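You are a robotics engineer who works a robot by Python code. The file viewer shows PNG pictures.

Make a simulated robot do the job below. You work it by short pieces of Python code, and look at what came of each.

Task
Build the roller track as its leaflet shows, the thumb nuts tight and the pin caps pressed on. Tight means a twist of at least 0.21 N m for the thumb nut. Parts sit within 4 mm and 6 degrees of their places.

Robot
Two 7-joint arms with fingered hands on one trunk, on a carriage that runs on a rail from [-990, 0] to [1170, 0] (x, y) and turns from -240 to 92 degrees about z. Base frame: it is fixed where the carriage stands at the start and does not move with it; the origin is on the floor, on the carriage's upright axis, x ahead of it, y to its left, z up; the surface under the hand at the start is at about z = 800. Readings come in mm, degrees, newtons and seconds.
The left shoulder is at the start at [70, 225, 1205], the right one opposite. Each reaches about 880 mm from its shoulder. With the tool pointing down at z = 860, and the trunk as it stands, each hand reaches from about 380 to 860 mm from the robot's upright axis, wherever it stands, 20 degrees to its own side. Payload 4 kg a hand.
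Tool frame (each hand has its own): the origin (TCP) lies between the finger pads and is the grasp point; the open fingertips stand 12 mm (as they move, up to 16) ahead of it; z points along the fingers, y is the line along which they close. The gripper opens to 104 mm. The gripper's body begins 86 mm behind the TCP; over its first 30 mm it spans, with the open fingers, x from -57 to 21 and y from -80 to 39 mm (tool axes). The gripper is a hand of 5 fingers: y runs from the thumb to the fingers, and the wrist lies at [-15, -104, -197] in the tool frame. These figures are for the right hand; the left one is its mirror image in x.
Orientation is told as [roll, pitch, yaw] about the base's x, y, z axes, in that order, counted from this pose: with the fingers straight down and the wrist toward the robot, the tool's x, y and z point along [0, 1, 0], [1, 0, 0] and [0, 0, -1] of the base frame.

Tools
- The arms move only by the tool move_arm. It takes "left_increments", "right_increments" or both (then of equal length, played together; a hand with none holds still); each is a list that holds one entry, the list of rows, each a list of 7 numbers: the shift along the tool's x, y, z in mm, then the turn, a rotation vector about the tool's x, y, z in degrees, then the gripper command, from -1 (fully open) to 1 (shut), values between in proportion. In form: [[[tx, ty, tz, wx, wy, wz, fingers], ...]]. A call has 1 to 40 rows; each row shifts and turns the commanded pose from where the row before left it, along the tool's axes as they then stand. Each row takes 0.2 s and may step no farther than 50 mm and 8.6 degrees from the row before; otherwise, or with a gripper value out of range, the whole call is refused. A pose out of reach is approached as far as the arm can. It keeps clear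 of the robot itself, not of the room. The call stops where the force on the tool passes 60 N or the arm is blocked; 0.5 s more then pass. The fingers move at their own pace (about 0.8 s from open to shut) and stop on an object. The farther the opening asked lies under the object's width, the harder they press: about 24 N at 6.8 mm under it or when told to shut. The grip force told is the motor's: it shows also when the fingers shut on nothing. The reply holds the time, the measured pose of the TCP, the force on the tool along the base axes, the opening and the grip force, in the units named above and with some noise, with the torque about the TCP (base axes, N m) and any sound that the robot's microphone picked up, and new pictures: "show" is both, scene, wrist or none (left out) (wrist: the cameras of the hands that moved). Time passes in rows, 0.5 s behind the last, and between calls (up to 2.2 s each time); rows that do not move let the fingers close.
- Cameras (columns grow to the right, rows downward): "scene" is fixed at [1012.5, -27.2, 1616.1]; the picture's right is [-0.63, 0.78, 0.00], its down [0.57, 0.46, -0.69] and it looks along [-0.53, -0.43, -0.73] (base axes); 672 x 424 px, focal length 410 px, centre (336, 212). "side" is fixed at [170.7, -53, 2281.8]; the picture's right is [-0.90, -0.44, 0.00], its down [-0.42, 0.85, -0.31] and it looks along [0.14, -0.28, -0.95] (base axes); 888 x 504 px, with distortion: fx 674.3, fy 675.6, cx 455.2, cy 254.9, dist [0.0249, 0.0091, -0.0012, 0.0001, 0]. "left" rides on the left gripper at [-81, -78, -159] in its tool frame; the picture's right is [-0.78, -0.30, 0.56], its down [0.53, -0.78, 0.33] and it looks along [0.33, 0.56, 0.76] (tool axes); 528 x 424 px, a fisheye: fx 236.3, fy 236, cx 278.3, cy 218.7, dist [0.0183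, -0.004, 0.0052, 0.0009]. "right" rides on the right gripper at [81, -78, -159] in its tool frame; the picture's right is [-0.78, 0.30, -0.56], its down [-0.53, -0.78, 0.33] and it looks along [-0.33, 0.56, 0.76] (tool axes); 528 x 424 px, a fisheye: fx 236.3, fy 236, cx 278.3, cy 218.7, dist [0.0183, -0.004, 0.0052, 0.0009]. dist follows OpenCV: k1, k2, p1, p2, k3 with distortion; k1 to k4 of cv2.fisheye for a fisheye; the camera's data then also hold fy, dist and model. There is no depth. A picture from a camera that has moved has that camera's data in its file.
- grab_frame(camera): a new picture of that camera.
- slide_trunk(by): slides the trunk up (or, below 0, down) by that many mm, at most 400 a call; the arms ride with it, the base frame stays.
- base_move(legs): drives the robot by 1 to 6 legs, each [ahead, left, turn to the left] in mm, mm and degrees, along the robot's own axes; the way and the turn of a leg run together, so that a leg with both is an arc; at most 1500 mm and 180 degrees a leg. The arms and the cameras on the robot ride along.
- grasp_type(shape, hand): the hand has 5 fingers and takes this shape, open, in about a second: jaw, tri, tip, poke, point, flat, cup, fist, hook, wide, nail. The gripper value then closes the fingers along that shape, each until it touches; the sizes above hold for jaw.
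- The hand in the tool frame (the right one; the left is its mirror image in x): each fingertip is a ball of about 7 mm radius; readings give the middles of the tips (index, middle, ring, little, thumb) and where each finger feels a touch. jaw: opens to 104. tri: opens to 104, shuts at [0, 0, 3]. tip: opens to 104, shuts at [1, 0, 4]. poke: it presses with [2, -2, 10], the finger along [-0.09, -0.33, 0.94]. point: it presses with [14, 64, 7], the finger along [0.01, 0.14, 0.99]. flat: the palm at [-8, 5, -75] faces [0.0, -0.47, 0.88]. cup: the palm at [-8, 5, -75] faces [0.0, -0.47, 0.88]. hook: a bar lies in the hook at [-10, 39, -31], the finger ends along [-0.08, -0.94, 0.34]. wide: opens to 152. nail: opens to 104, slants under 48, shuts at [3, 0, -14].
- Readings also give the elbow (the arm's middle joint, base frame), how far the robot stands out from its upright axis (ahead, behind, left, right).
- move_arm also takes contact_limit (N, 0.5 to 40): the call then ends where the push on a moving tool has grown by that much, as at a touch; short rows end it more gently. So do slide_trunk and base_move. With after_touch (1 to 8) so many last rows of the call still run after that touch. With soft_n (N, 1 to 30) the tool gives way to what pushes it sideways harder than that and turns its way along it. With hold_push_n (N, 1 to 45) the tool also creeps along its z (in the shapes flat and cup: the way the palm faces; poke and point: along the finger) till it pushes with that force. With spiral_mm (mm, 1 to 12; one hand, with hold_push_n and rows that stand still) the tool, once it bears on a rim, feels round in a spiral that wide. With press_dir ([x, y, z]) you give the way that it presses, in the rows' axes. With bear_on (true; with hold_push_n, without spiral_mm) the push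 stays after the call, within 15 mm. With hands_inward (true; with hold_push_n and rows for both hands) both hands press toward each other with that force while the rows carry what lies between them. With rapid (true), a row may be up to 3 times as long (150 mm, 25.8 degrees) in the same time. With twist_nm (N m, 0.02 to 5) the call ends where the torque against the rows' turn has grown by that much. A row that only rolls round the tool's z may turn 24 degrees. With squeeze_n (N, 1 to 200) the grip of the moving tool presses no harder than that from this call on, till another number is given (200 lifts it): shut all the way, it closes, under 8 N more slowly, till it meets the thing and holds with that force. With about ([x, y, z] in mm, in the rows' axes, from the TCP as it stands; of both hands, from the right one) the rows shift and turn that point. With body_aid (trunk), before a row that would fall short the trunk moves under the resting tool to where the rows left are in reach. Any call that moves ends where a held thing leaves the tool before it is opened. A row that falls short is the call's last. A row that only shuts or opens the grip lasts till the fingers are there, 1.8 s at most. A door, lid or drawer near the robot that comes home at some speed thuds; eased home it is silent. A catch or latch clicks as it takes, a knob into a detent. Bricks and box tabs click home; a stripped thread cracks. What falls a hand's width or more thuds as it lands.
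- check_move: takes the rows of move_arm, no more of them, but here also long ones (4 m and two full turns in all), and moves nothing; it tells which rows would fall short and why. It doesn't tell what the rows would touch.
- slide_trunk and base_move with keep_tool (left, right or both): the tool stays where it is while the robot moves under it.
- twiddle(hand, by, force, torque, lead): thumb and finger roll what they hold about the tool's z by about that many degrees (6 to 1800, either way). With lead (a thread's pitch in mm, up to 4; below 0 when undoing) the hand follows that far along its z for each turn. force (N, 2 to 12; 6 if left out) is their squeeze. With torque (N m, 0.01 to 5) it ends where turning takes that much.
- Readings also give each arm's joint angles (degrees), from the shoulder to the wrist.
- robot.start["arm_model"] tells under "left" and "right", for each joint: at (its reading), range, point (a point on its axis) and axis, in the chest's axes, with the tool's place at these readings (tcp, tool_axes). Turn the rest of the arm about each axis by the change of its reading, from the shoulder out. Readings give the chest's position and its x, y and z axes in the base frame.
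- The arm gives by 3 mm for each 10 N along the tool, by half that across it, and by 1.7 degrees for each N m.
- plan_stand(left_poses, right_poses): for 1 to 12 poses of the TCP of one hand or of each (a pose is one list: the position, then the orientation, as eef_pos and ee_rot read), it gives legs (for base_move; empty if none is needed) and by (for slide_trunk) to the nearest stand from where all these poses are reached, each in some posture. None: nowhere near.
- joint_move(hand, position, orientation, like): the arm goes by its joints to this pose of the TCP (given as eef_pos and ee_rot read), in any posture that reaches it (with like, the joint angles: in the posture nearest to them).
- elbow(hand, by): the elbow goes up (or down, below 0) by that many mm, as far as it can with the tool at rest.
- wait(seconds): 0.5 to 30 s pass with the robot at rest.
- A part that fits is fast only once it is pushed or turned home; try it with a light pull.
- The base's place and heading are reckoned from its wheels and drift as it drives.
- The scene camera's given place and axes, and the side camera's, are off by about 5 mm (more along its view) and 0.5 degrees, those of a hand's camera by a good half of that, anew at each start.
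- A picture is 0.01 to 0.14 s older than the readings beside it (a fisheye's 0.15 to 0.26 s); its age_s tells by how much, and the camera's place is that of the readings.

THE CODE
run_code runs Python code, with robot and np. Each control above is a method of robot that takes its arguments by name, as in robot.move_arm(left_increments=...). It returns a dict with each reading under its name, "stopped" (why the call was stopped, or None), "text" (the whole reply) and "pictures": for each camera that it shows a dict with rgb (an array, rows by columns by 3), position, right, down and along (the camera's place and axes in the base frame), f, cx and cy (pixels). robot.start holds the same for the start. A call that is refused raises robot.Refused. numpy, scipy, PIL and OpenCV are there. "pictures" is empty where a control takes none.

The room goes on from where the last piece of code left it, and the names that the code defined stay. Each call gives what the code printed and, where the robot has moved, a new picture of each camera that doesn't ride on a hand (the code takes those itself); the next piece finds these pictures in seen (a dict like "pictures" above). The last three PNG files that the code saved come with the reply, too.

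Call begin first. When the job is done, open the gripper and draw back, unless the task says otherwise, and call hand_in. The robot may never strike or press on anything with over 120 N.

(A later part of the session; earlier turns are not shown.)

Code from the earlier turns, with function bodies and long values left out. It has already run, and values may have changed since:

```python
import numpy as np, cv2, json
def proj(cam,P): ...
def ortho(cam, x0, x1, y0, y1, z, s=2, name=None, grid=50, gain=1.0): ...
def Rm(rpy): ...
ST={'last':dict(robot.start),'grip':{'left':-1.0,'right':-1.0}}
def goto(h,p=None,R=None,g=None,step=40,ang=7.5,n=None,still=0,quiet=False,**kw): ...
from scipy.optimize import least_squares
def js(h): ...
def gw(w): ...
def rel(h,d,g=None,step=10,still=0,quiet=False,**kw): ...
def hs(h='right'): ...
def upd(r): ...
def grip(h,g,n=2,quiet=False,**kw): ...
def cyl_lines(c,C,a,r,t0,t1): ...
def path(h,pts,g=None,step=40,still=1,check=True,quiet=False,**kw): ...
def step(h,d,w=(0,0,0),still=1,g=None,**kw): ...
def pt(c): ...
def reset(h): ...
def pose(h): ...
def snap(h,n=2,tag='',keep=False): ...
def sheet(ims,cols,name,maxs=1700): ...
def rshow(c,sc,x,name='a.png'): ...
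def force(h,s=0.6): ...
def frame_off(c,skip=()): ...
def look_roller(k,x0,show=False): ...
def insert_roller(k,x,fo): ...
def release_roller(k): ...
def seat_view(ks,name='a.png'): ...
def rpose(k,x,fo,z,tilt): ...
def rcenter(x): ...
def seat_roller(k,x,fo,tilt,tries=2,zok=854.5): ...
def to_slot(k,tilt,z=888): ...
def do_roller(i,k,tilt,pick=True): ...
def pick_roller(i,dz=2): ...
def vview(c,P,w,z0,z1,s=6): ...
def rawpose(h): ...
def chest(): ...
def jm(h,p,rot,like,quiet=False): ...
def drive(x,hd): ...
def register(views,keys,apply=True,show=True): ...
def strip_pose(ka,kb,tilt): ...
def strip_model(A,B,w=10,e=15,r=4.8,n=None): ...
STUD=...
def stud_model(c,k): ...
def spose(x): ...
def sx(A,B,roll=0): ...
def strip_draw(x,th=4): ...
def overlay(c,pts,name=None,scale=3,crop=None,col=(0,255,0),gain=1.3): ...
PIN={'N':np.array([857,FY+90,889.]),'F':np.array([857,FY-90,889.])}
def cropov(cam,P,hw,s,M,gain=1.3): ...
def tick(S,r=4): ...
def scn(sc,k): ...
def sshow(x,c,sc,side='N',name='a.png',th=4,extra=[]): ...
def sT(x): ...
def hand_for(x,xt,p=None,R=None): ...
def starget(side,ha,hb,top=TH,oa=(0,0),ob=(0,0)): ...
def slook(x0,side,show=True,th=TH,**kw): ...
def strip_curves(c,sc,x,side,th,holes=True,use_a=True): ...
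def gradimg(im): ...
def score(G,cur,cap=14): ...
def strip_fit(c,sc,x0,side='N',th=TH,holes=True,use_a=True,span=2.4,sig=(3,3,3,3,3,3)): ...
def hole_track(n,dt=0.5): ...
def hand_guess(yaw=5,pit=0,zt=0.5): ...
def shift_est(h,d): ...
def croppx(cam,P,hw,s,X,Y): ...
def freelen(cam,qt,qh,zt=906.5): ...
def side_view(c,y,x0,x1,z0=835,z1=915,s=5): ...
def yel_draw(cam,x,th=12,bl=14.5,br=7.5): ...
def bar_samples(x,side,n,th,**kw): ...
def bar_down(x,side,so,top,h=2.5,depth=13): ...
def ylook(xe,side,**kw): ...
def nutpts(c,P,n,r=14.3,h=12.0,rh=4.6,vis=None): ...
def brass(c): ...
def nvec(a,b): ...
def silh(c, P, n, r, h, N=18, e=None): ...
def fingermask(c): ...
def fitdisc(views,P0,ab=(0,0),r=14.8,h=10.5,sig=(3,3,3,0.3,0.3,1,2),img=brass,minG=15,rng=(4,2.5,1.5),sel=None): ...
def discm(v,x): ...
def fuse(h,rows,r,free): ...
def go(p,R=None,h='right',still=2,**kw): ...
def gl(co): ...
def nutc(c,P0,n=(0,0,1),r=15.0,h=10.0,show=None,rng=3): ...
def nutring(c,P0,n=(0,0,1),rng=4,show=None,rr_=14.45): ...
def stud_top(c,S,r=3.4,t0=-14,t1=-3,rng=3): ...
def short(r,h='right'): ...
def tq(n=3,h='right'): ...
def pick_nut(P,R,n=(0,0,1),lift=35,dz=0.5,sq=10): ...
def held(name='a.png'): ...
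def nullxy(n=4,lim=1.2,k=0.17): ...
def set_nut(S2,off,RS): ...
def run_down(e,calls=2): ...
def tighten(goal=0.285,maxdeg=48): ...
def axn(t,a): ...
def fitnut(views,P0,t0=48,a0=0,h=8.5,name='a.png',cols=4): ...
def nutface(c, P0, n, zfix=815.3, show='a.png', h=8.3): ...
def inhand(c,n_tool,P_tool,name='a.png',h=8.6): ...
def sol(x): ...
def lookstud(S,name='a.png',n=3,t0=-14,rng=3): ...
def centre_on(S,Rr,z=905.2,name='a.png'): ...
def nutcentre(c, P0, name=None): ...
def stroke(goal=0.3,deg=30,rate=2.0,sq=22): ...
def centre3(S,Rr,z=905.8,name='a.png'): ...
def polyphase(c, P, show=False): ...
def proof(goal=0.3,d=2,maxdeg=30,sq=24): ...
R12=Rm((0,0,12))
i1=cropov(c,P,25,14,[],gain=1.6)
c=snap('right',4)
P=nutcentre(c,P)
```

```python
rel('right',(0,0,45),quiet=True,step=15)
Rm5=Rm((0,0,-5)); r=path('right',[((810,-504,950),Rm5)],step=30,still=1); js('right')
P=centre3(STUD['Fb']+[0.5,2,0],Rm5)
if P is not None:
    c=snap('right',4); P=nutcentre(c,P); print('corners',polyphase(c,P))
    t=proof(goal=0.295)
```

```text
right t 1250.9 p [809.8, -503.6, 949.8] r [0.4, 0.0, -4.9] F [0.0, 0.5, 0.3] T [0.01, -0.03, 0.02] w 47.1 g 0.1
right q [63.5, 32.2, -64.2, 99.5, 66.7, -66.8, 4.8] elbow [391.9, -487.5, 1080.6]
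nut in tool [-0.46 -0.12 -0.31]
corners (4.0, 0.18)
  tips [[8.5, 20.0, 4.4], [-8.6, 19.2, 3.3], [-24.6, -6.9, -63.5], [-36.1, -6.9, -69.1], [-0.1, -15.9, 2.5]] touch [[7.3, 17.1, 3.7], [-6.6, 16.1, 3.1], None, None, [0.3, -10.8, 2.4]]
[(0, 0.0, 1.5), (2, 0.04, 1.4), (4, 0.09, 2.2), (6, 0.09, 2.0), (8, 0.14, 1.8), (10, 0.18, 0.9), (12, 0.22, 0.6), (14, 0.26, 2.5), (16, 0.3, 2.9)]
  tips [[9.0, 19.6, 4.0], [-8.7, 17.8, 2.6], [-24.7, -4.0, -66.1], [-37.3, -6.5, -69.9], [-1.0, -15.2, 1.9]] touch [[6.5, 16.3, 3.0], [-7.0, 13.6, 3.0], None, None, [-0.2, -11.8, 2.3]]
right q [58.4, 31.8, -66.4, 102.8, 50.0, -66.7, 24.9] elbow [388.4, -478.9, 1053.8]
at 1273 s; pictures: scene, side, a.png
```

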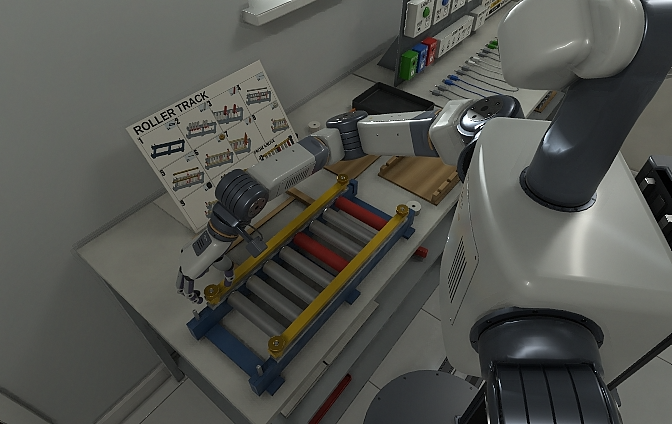

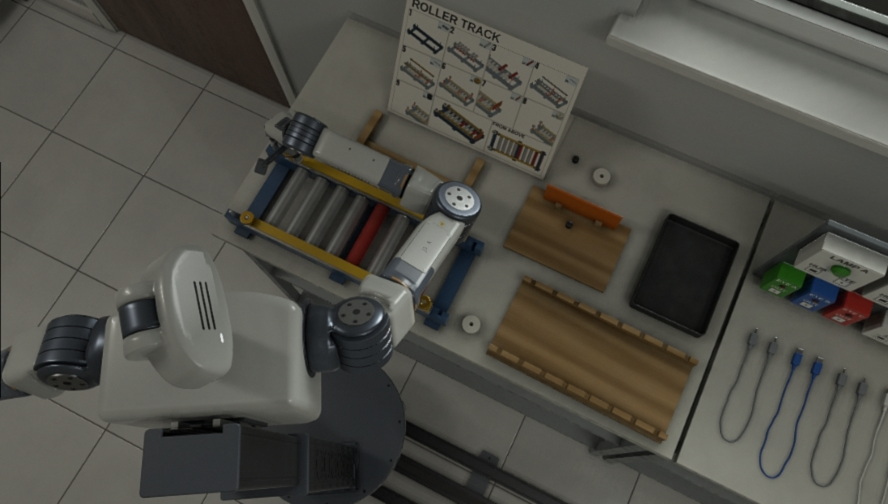

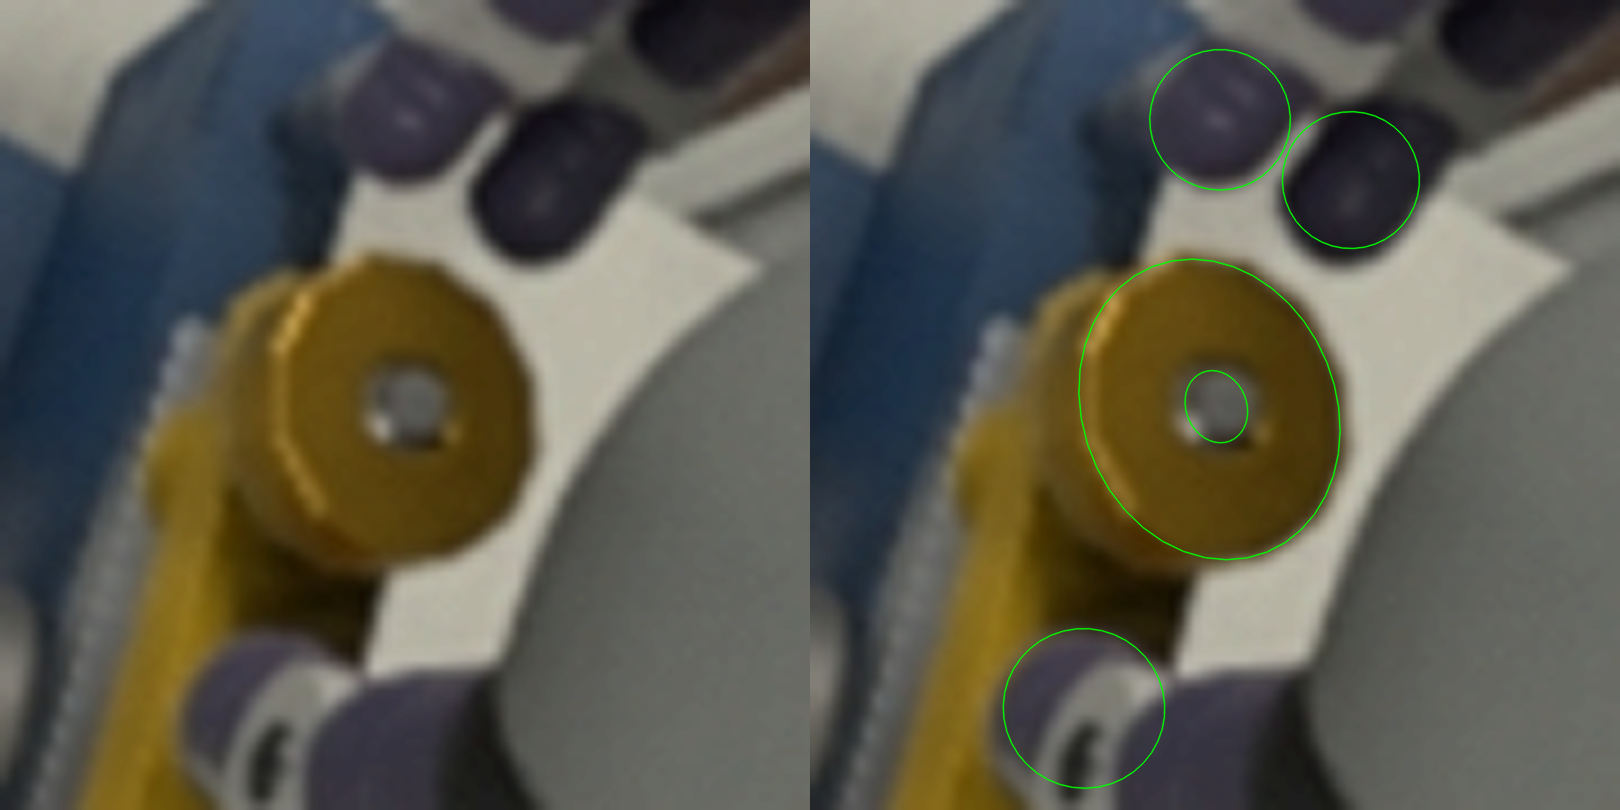

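```python
rel('right',(0,0,40),quiet=True,step=15)
PV=[]
for p,rot in [((835,-520,945),(0,0,-10)),((850,-540,940),(0,0,-50)),((800,-470,945),(-25,0,0)),((835,-345,945),(0,0,10)),((850,-365,940),(0,0,-25))]:
    r=path('right',[(p,rot)],step=30,still=3,g=gw(70),quiet=True)
    if r is None: continue
    PV.append(snap('right',3)); js('right')
ims=[]
for v in PV:
    for k in 'FN':
        ims.append(cropov(v,PIN[k]-[0,0,12],30,6,cyl_lines(v,PIN[k],[0,0,1],4,-25,0),gain=1.6))
sheet(ims,4,'a.png')
```

```text
right q [64.1, 27.9, -64.3, 94.0, 62.1, -66.9, 8.4] elbow [417.3, -489.4, 1075.4]
right q [63.9, 20.4, -66.4, 94.0, 35.9, -82.4, 53.3] elbow [461.4, -480.7, 1066.6]
right q [67.5, 32.9, -77.9, 116.9, 38.6, -70.1, 15.8] elbow [394.5, -492.3, 1090.6]
right q [65.7, 24.2, -73.9, 113.3, 63.0, -67.4, 14.2] elbow [437.5, -487.3, 1074.4]
right q [62.9, 18.0, -74.2, 114.6, 39.1, -83.7, 52.3] elbow [471.8, -472.6, 1058.7]
at 1283 s; pictures: scene, side, a.png
```

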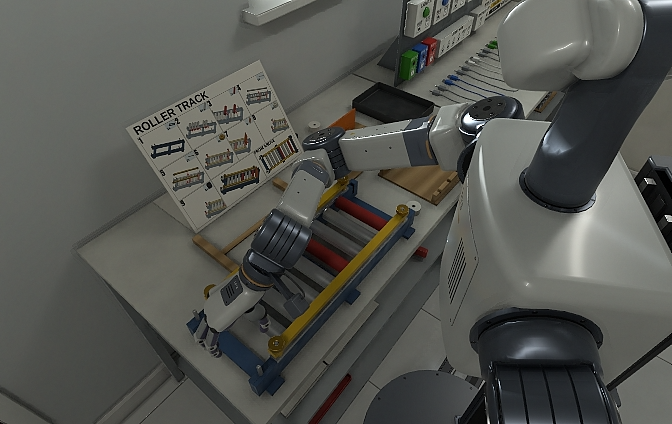

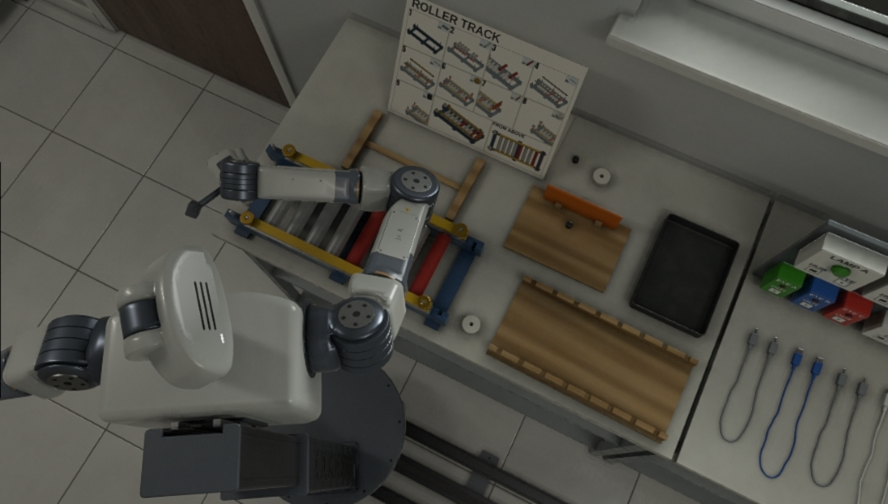

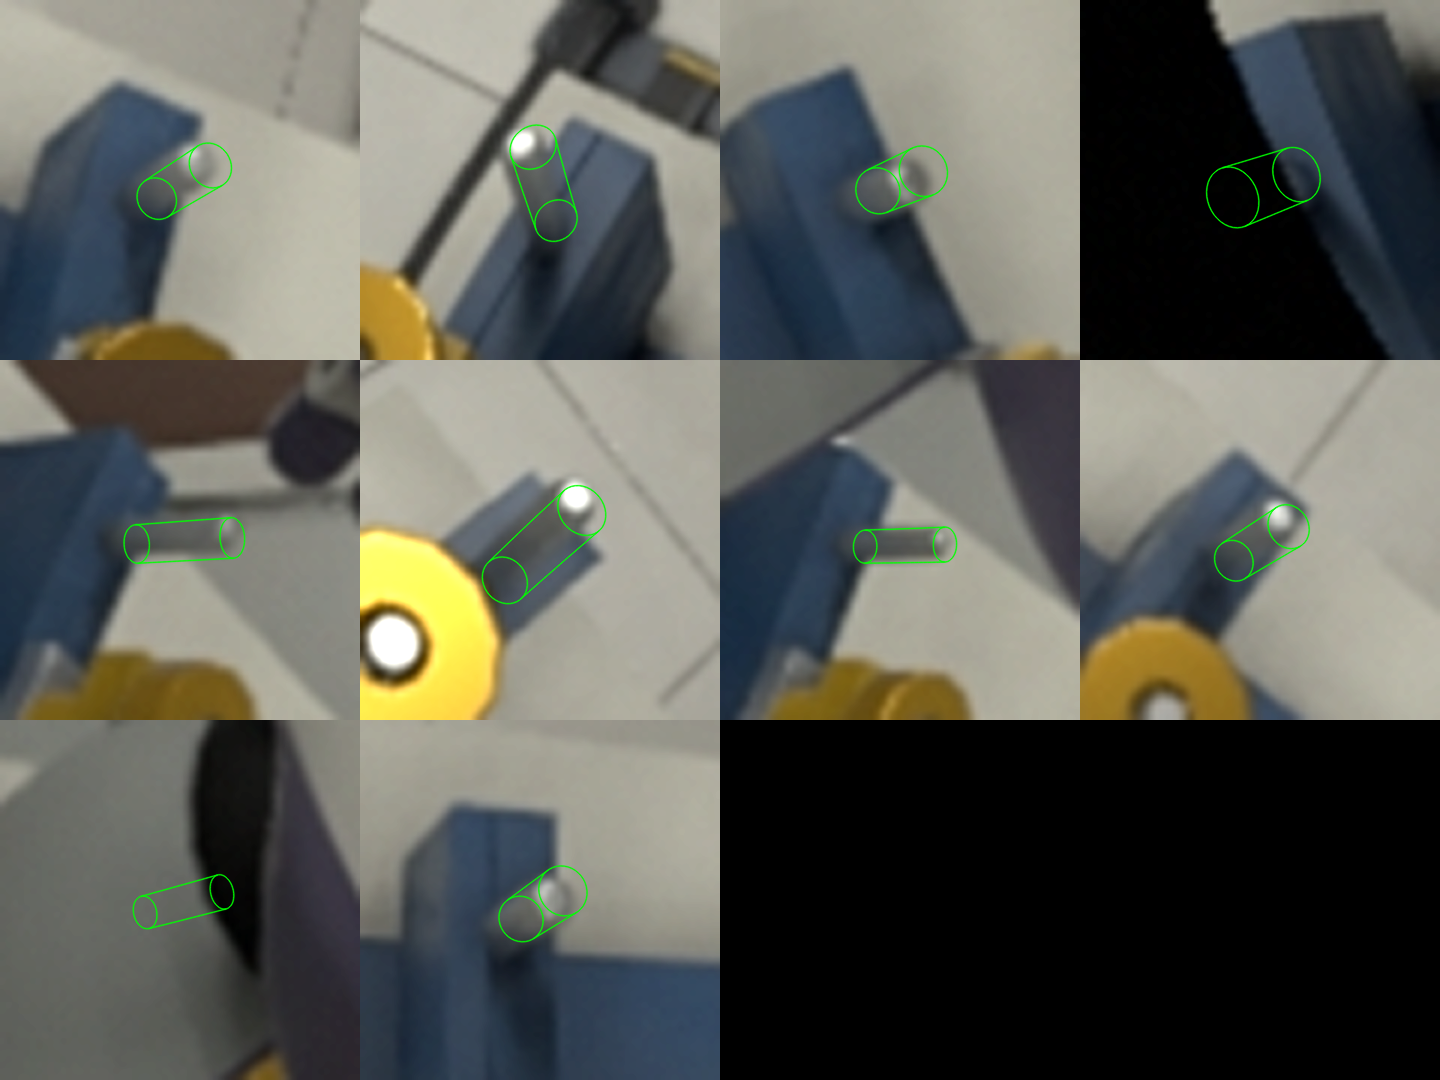

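```python
r=path('right',[((830,-400,985),Rm((0,0,-5)))],step=30,still=1,g=gw(46),quiet=True)
r=drive(137,-59.5)
r=path('right',[((379,-506,960),Rm5)],step=30,still=1); js('right')
P=centre3(STUD['Fa']+[0.5,1,0],Rm5)
if P is not None:
    PFa=P.copy(); t=proof(goal=0.295)
    rel('right',(0,0,45),quiet=True,step=15)
    r=path('right',[((379,-326,950),R12)],step=30,still=1); js('right')
    P=centre3(STUD['Na']+[0,1,0],R12,name='b.png')
    if P is not None:
        PNa=P.copy(); t=proof(goal=0.295)
        rel('right',(0,0,45),quiet=True,step=15)
print(PFa-STUD['Fa'],PNa-STUD['Na'])
```

```text
[142.5, -1.7, -59.7] None [ 142.77    0.73 1201.33]
left t 1287.7 p [773.5, -95.8, 1079.6] r [-0.1, -0.1, -59.6] F [1.5, -0.7, -0.1] T [0.04, 0.01, 0.02] w 103.8 g 0.0
right t 1287.7 p [417.7, -394.6, 984.4] r [0.1, 0.0, -4.4] F [0.2, -0.1, -0.7] T [0.06, 0.03, -0.02] w 44.9 g 0.0
  !! OFF by [-3.6 -1.5  1. ] [-0.  -0.1 -0. ] F [-0.1, -0.6, -0.5] t 1289.2
right t 1289.2 p [375.2, -508.2, 961.5] r [0.0, -0.1, -5.0] F [-0.1, -0.6, -0.5] T [0.03, 0.0, -0.01] w 44.9 g 0.1
right q [65.6, 35.9, -65.3, 101.7, 69.2, -66.1, 5.4] elbow [-43.5, -492.9, 1093.3]
nut in tool [-1.27 -0.75 -1.1 ]
  tips [[8.0, 18.6, 3.1], [-9.7, 15.6, 3.5], [-24.7, -6.3, -61.0], [-35.8, -8.2, -67.8], [0.4, -15.9, 2.3]] touch [[8.0, 15.4, 4.5], [-7.5, 13.5, 4.0], None, None, [0.5, -11.9, 1.7]]
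[(0, -0.03, 1.0), (2, 0.01, 2.8), (4, 0.09, 3.3), (6, 0.13, 2.9), (8, 0.21, 1.8), (10, 0.25, 2.4), (12, 0.28, 0.4), (14, 0.28, 3.1), (16, 0.26, 2.9), (18, 0.28, 0.9), (20, 0.31, 1.1)]
  tips [[8.8, 17.2, 4.1], [-8.9, 16.2, 4.5], [-25.5, -3.8, -66.1], [-36.6, -4.6, -70.1], [-0.4, -17.9, 2.1]] touch [[8.7, 13.5, 4.3], [-6.0, 11.5, 3.7], None, None, [1.7, -14.5, 1.9]]
right q [58.8, 34.2, -67.5, 104.8, 47.7, -67.1, 31.0] elbow [-39.9, -481.1, 1057.7]
right t 1323.8 p [378.6, -324.2, 951.2] r [0.0, 0.0, 12.2] F [-0.1, -0.9, 0.2] T [0.01, 0.0, -0.02] w 46.4 g 0.0
right q [62.6, 29.0, -71.6, 122.1, 61.8, -70.0, 15.4] elbow [-3.0, -487.4, 1066.8]
nut in tool [-0.23 -0.44 -0.54]
  tips [[8.8, 18.9, 3.5], [-9.8, 18.2, 3.1], [-25.6, -6.5, -60.5], [-36.1, -7.4, -66.0], [-1.2, -16.8, 2.1]] touch [[6.9, 15.1, 3.8], [-7.2, 14.1, 3.3], None, None, [0.7, -12.6, 2.0]]
[(0, 0.02, 0.8), (2, 0.1, 1.0), (4, 0.15, 0.9), (6, 0.21, 0.9), (8, 0.29, 0.6), (10, 0.31, 0.6)]
  tips [[9.0, 19.1, 3.9], [-9.8, 18.2, 3.1], [-25.0, -3.2, -64.7], [-36.4, -5.3, -70.7], [0.1, -17.6, 1.7]] touch [[6.8, 15.0, 3.9], [-6.9, 12.9, 4.1], None, None, [1.9, -12.5, 2.3]]
right q [55.9, 29.1, -73.9, 122.5, 48.8, -69.5, 24.7] elbow [-13.2, -469.7, 1038.9]
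[-1.3  -0.13  0.  ] [-0.89  0.47  0.  ]
at 1345 s; pictures: scene, side, a.png, b.png
```

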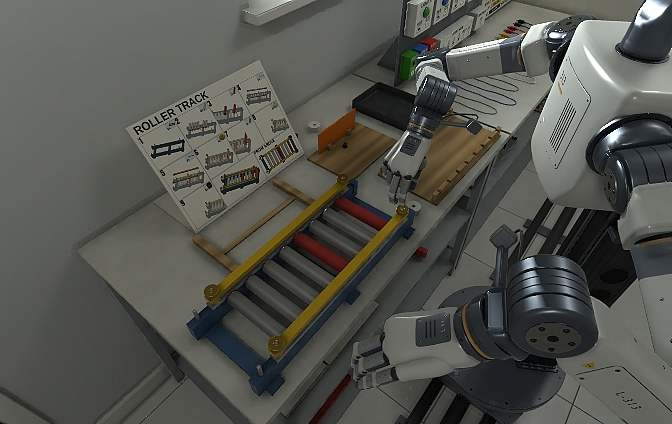

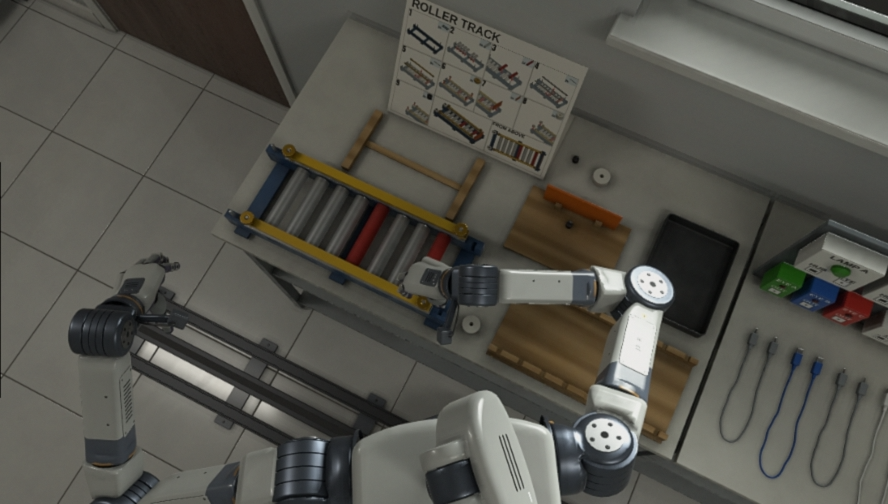

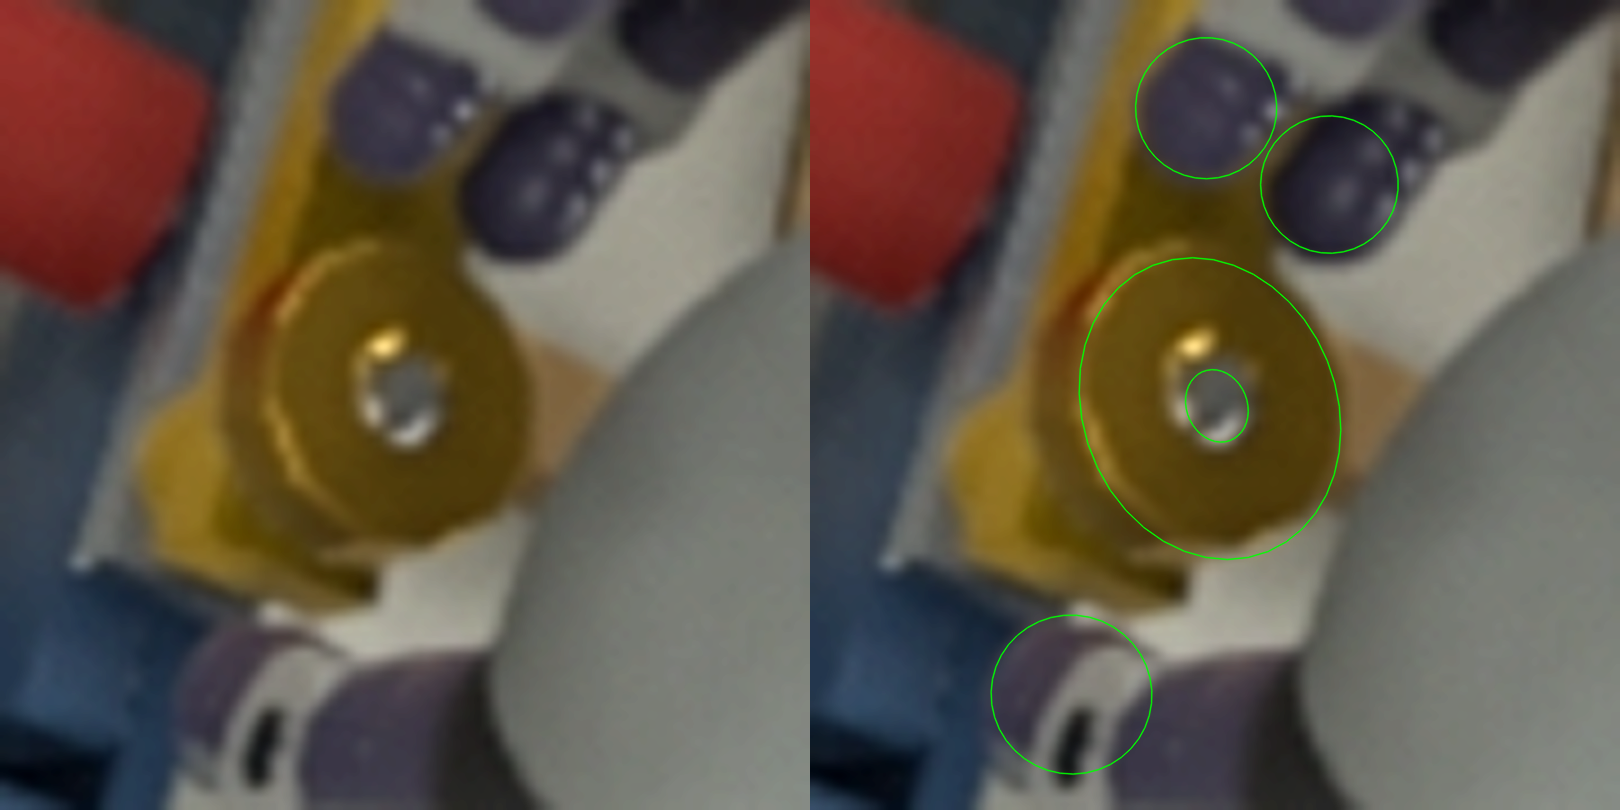

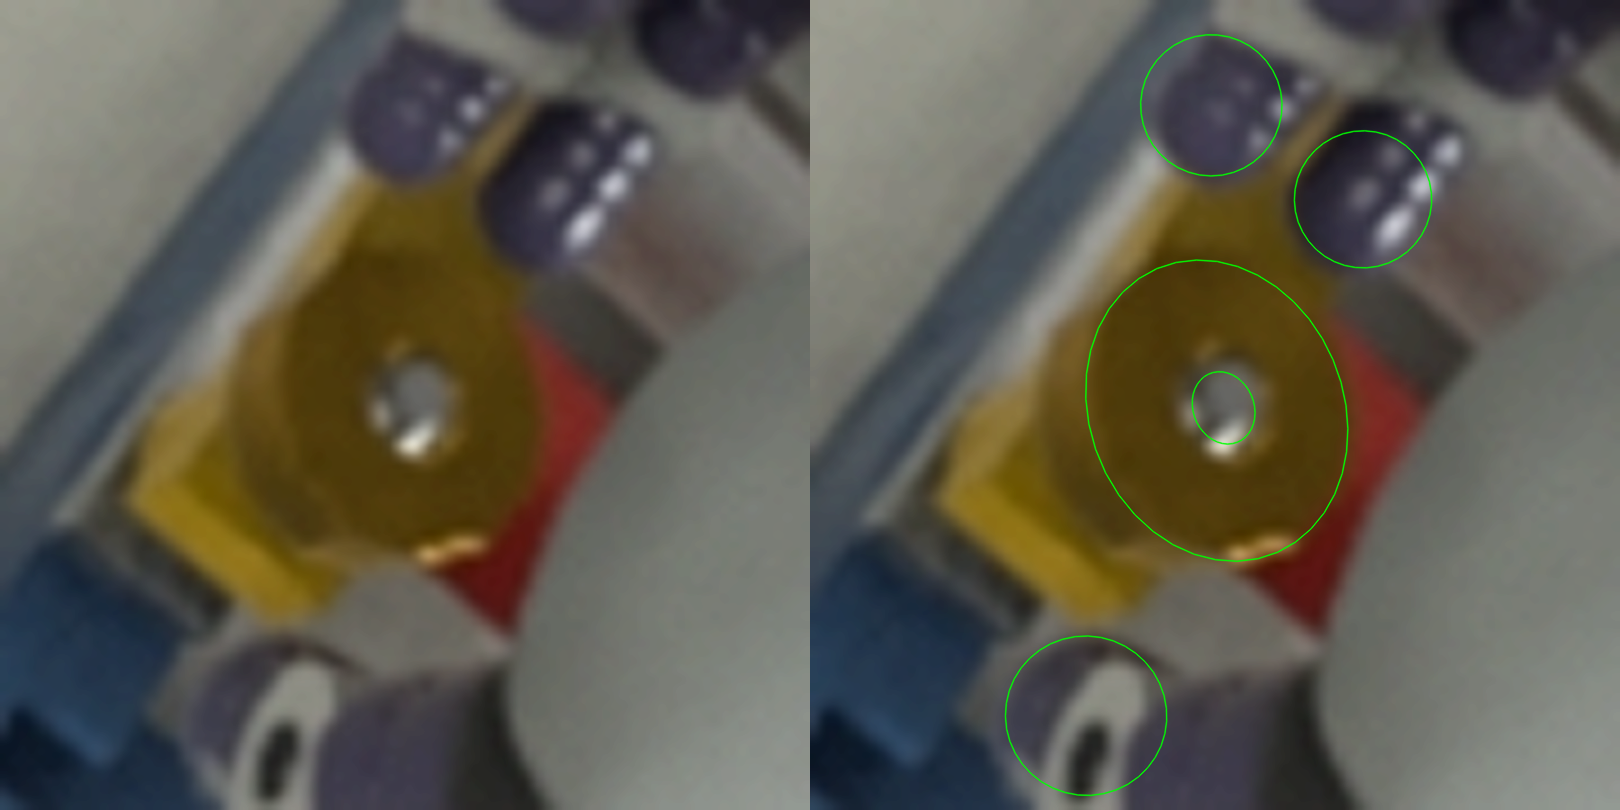

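```python
r=upd(robot.grasp_type(shape='jaw',hand='right')); reset('right'); ST['grip']['right']=-1; hs()
SV=[]
for p,rot in [((400,-400,945),(0,0,0)),((360,-470,935),(0,0,-30)),((390,-560,930),(0,0,-10)),((290,-470,925),(0,0,0)),((240,-640,935),(0,0,0)),((150,-630,930),(-25,0,0)),((260,-730,960),(0,0,-10))]:
    r=path('right',[(p,rot)],step=30,still=3,quiet=True)
    if r is None: continue
    SV.append(snap('right',3)); js('right')
sheet([cv2.convertScaleAbs(v['rgb'],alpha=1.3) for v in SV],3,'a.png')
```

```text
tips [[6.2, 57.8, 3.3], [-11.5, 58.6, 3.7], [-28.1, 54.5, 1.2], [-43.6, 49.3, -15.1], [-0.7, -59.0, 2.2]] touch None
right q [62.5, 29.4, -68.7, 112.5, 59.8, -69.2, 16.9] elbow [-10.9, -490.4, 1065.0]
right q [58.6, 35.1, -66.0, 115.6, 43.7, -77.1, 42.5] elbow [-49.3, -482.1, 1055.7]
right q [64.4, 32.7, -65.1, 90.6, 67.1, -62.9, 2.0] elbow [-24.1, -492.4, 1081.8]
right q [56.0, 50.1, -63.4, 117.0, 69.8, -61.8, 1.1] elbow [-130.8, -471.5, 1081.4]
right q [60.8, 50.7, -58.1, 86.1, 90.9, -65.1, -33.4] elbow [-133.2, -480.1, 1102.1]
right q [49.1, 72.1, -57.8, 112.3, 69.5, -44.8, -27.7] elbow [-244.5, -421.5, 1134.6]
right q [69.0, 40.8, -57.6, 64.6, 87.9, -67.7, -34.5] elbow [-69.3, -499.2, 1115.9]
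at 1361 s; pictures: scene, side, a.png
```

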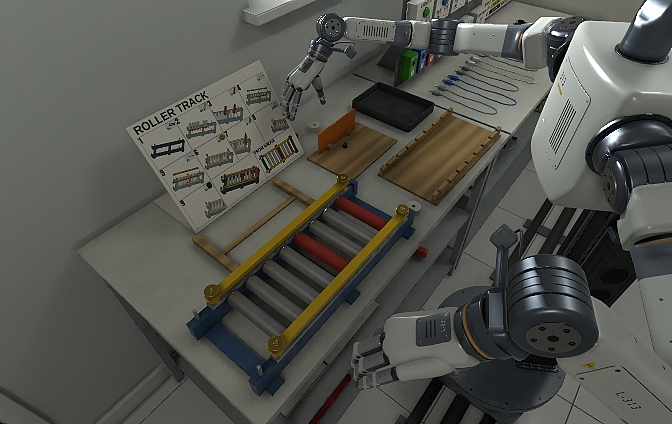

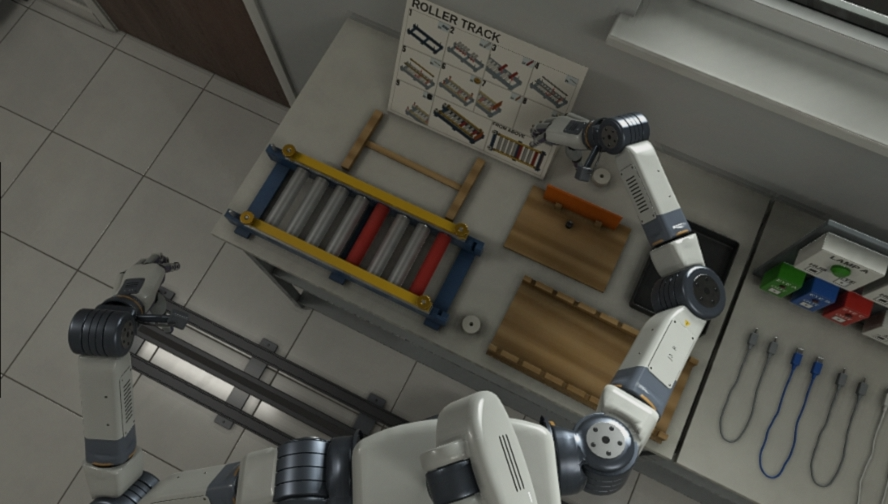

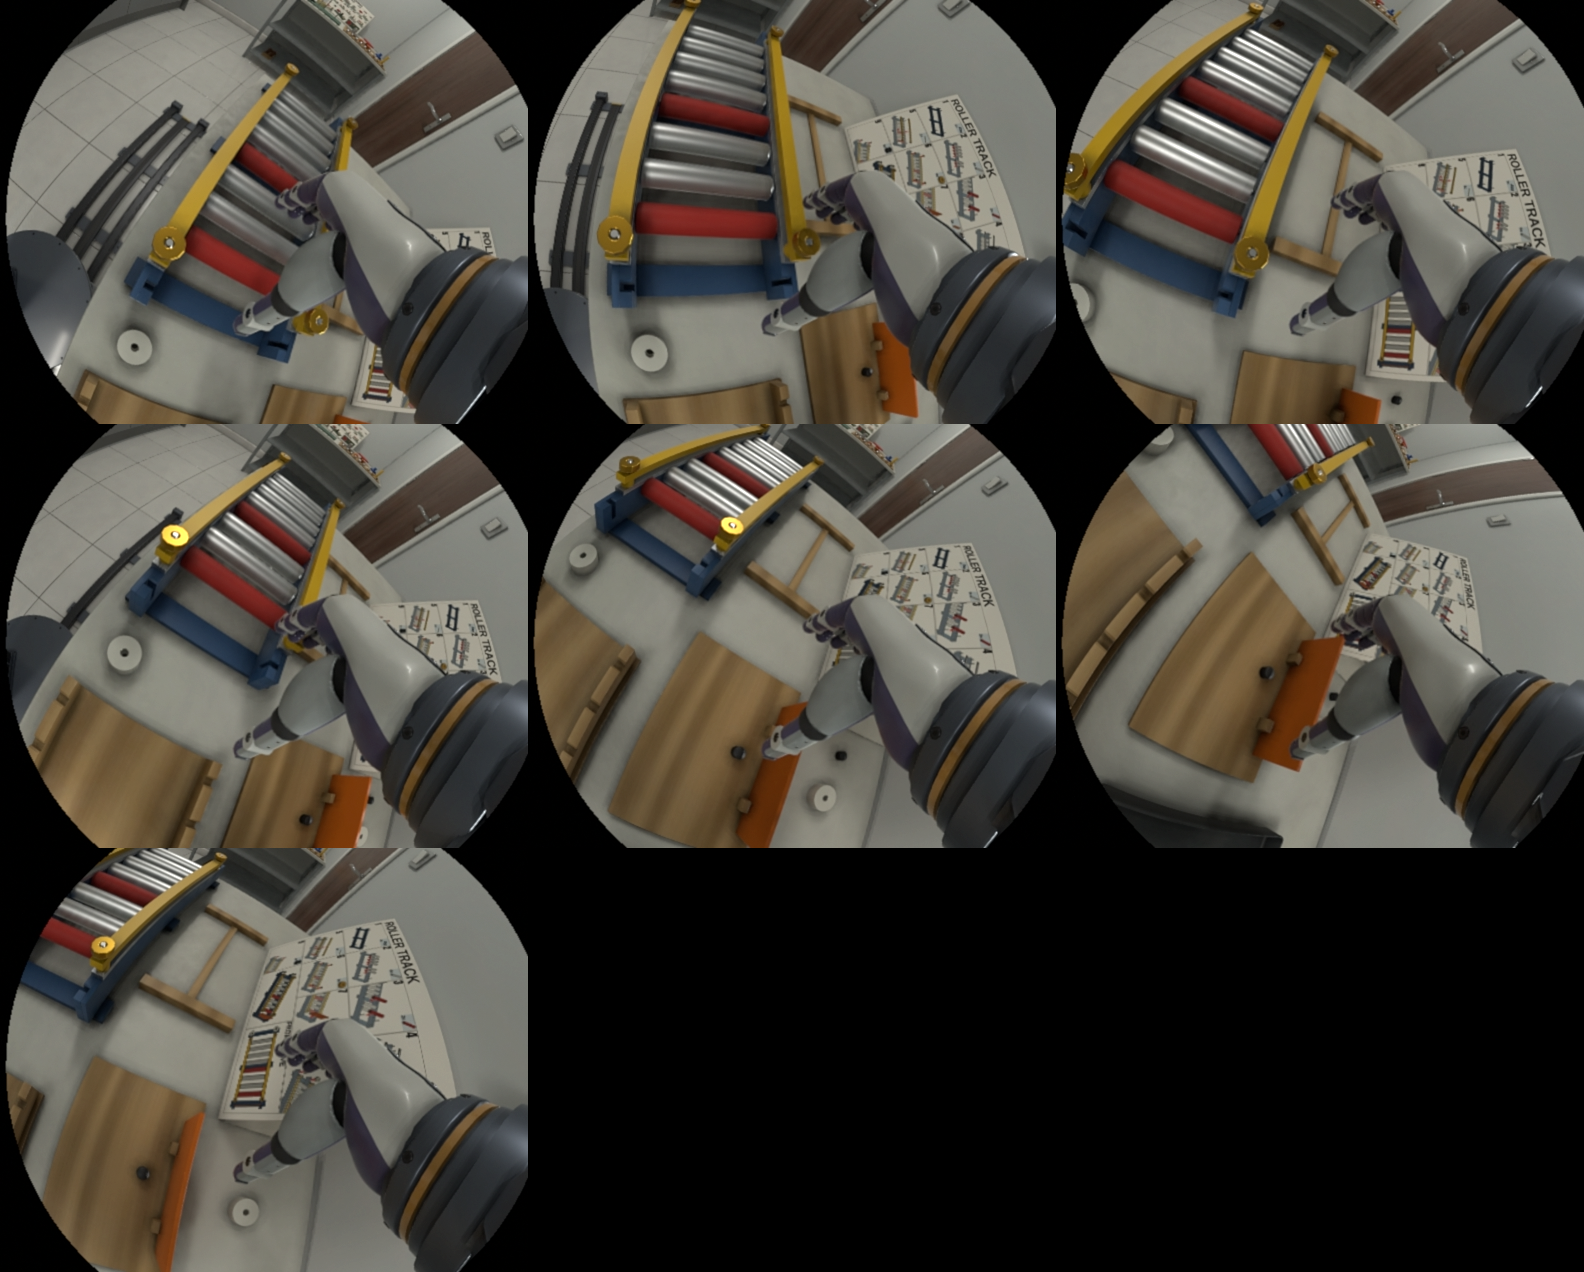

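```python
r=path('right',[((200,-660,965),(0,0,-30))],step=30,still=3,quiet=True); SV.append(snap('right',3))
ims=[]
for i in range(4):
    for y0 in (-531,-351):
        ims.append(ortho(SV[i],325,385,y0,y0+50,857.5,7,None,10,2.2))
sheet(ims,4,'a.png')
sheet([cropov(SV[i],[160,-708,845],95,4,[],gain=1.4) for i in (4,5,6,7)],2,'b.png')
```

```text
at 1365 s; pictures: scene, side, a.png, b.png
```

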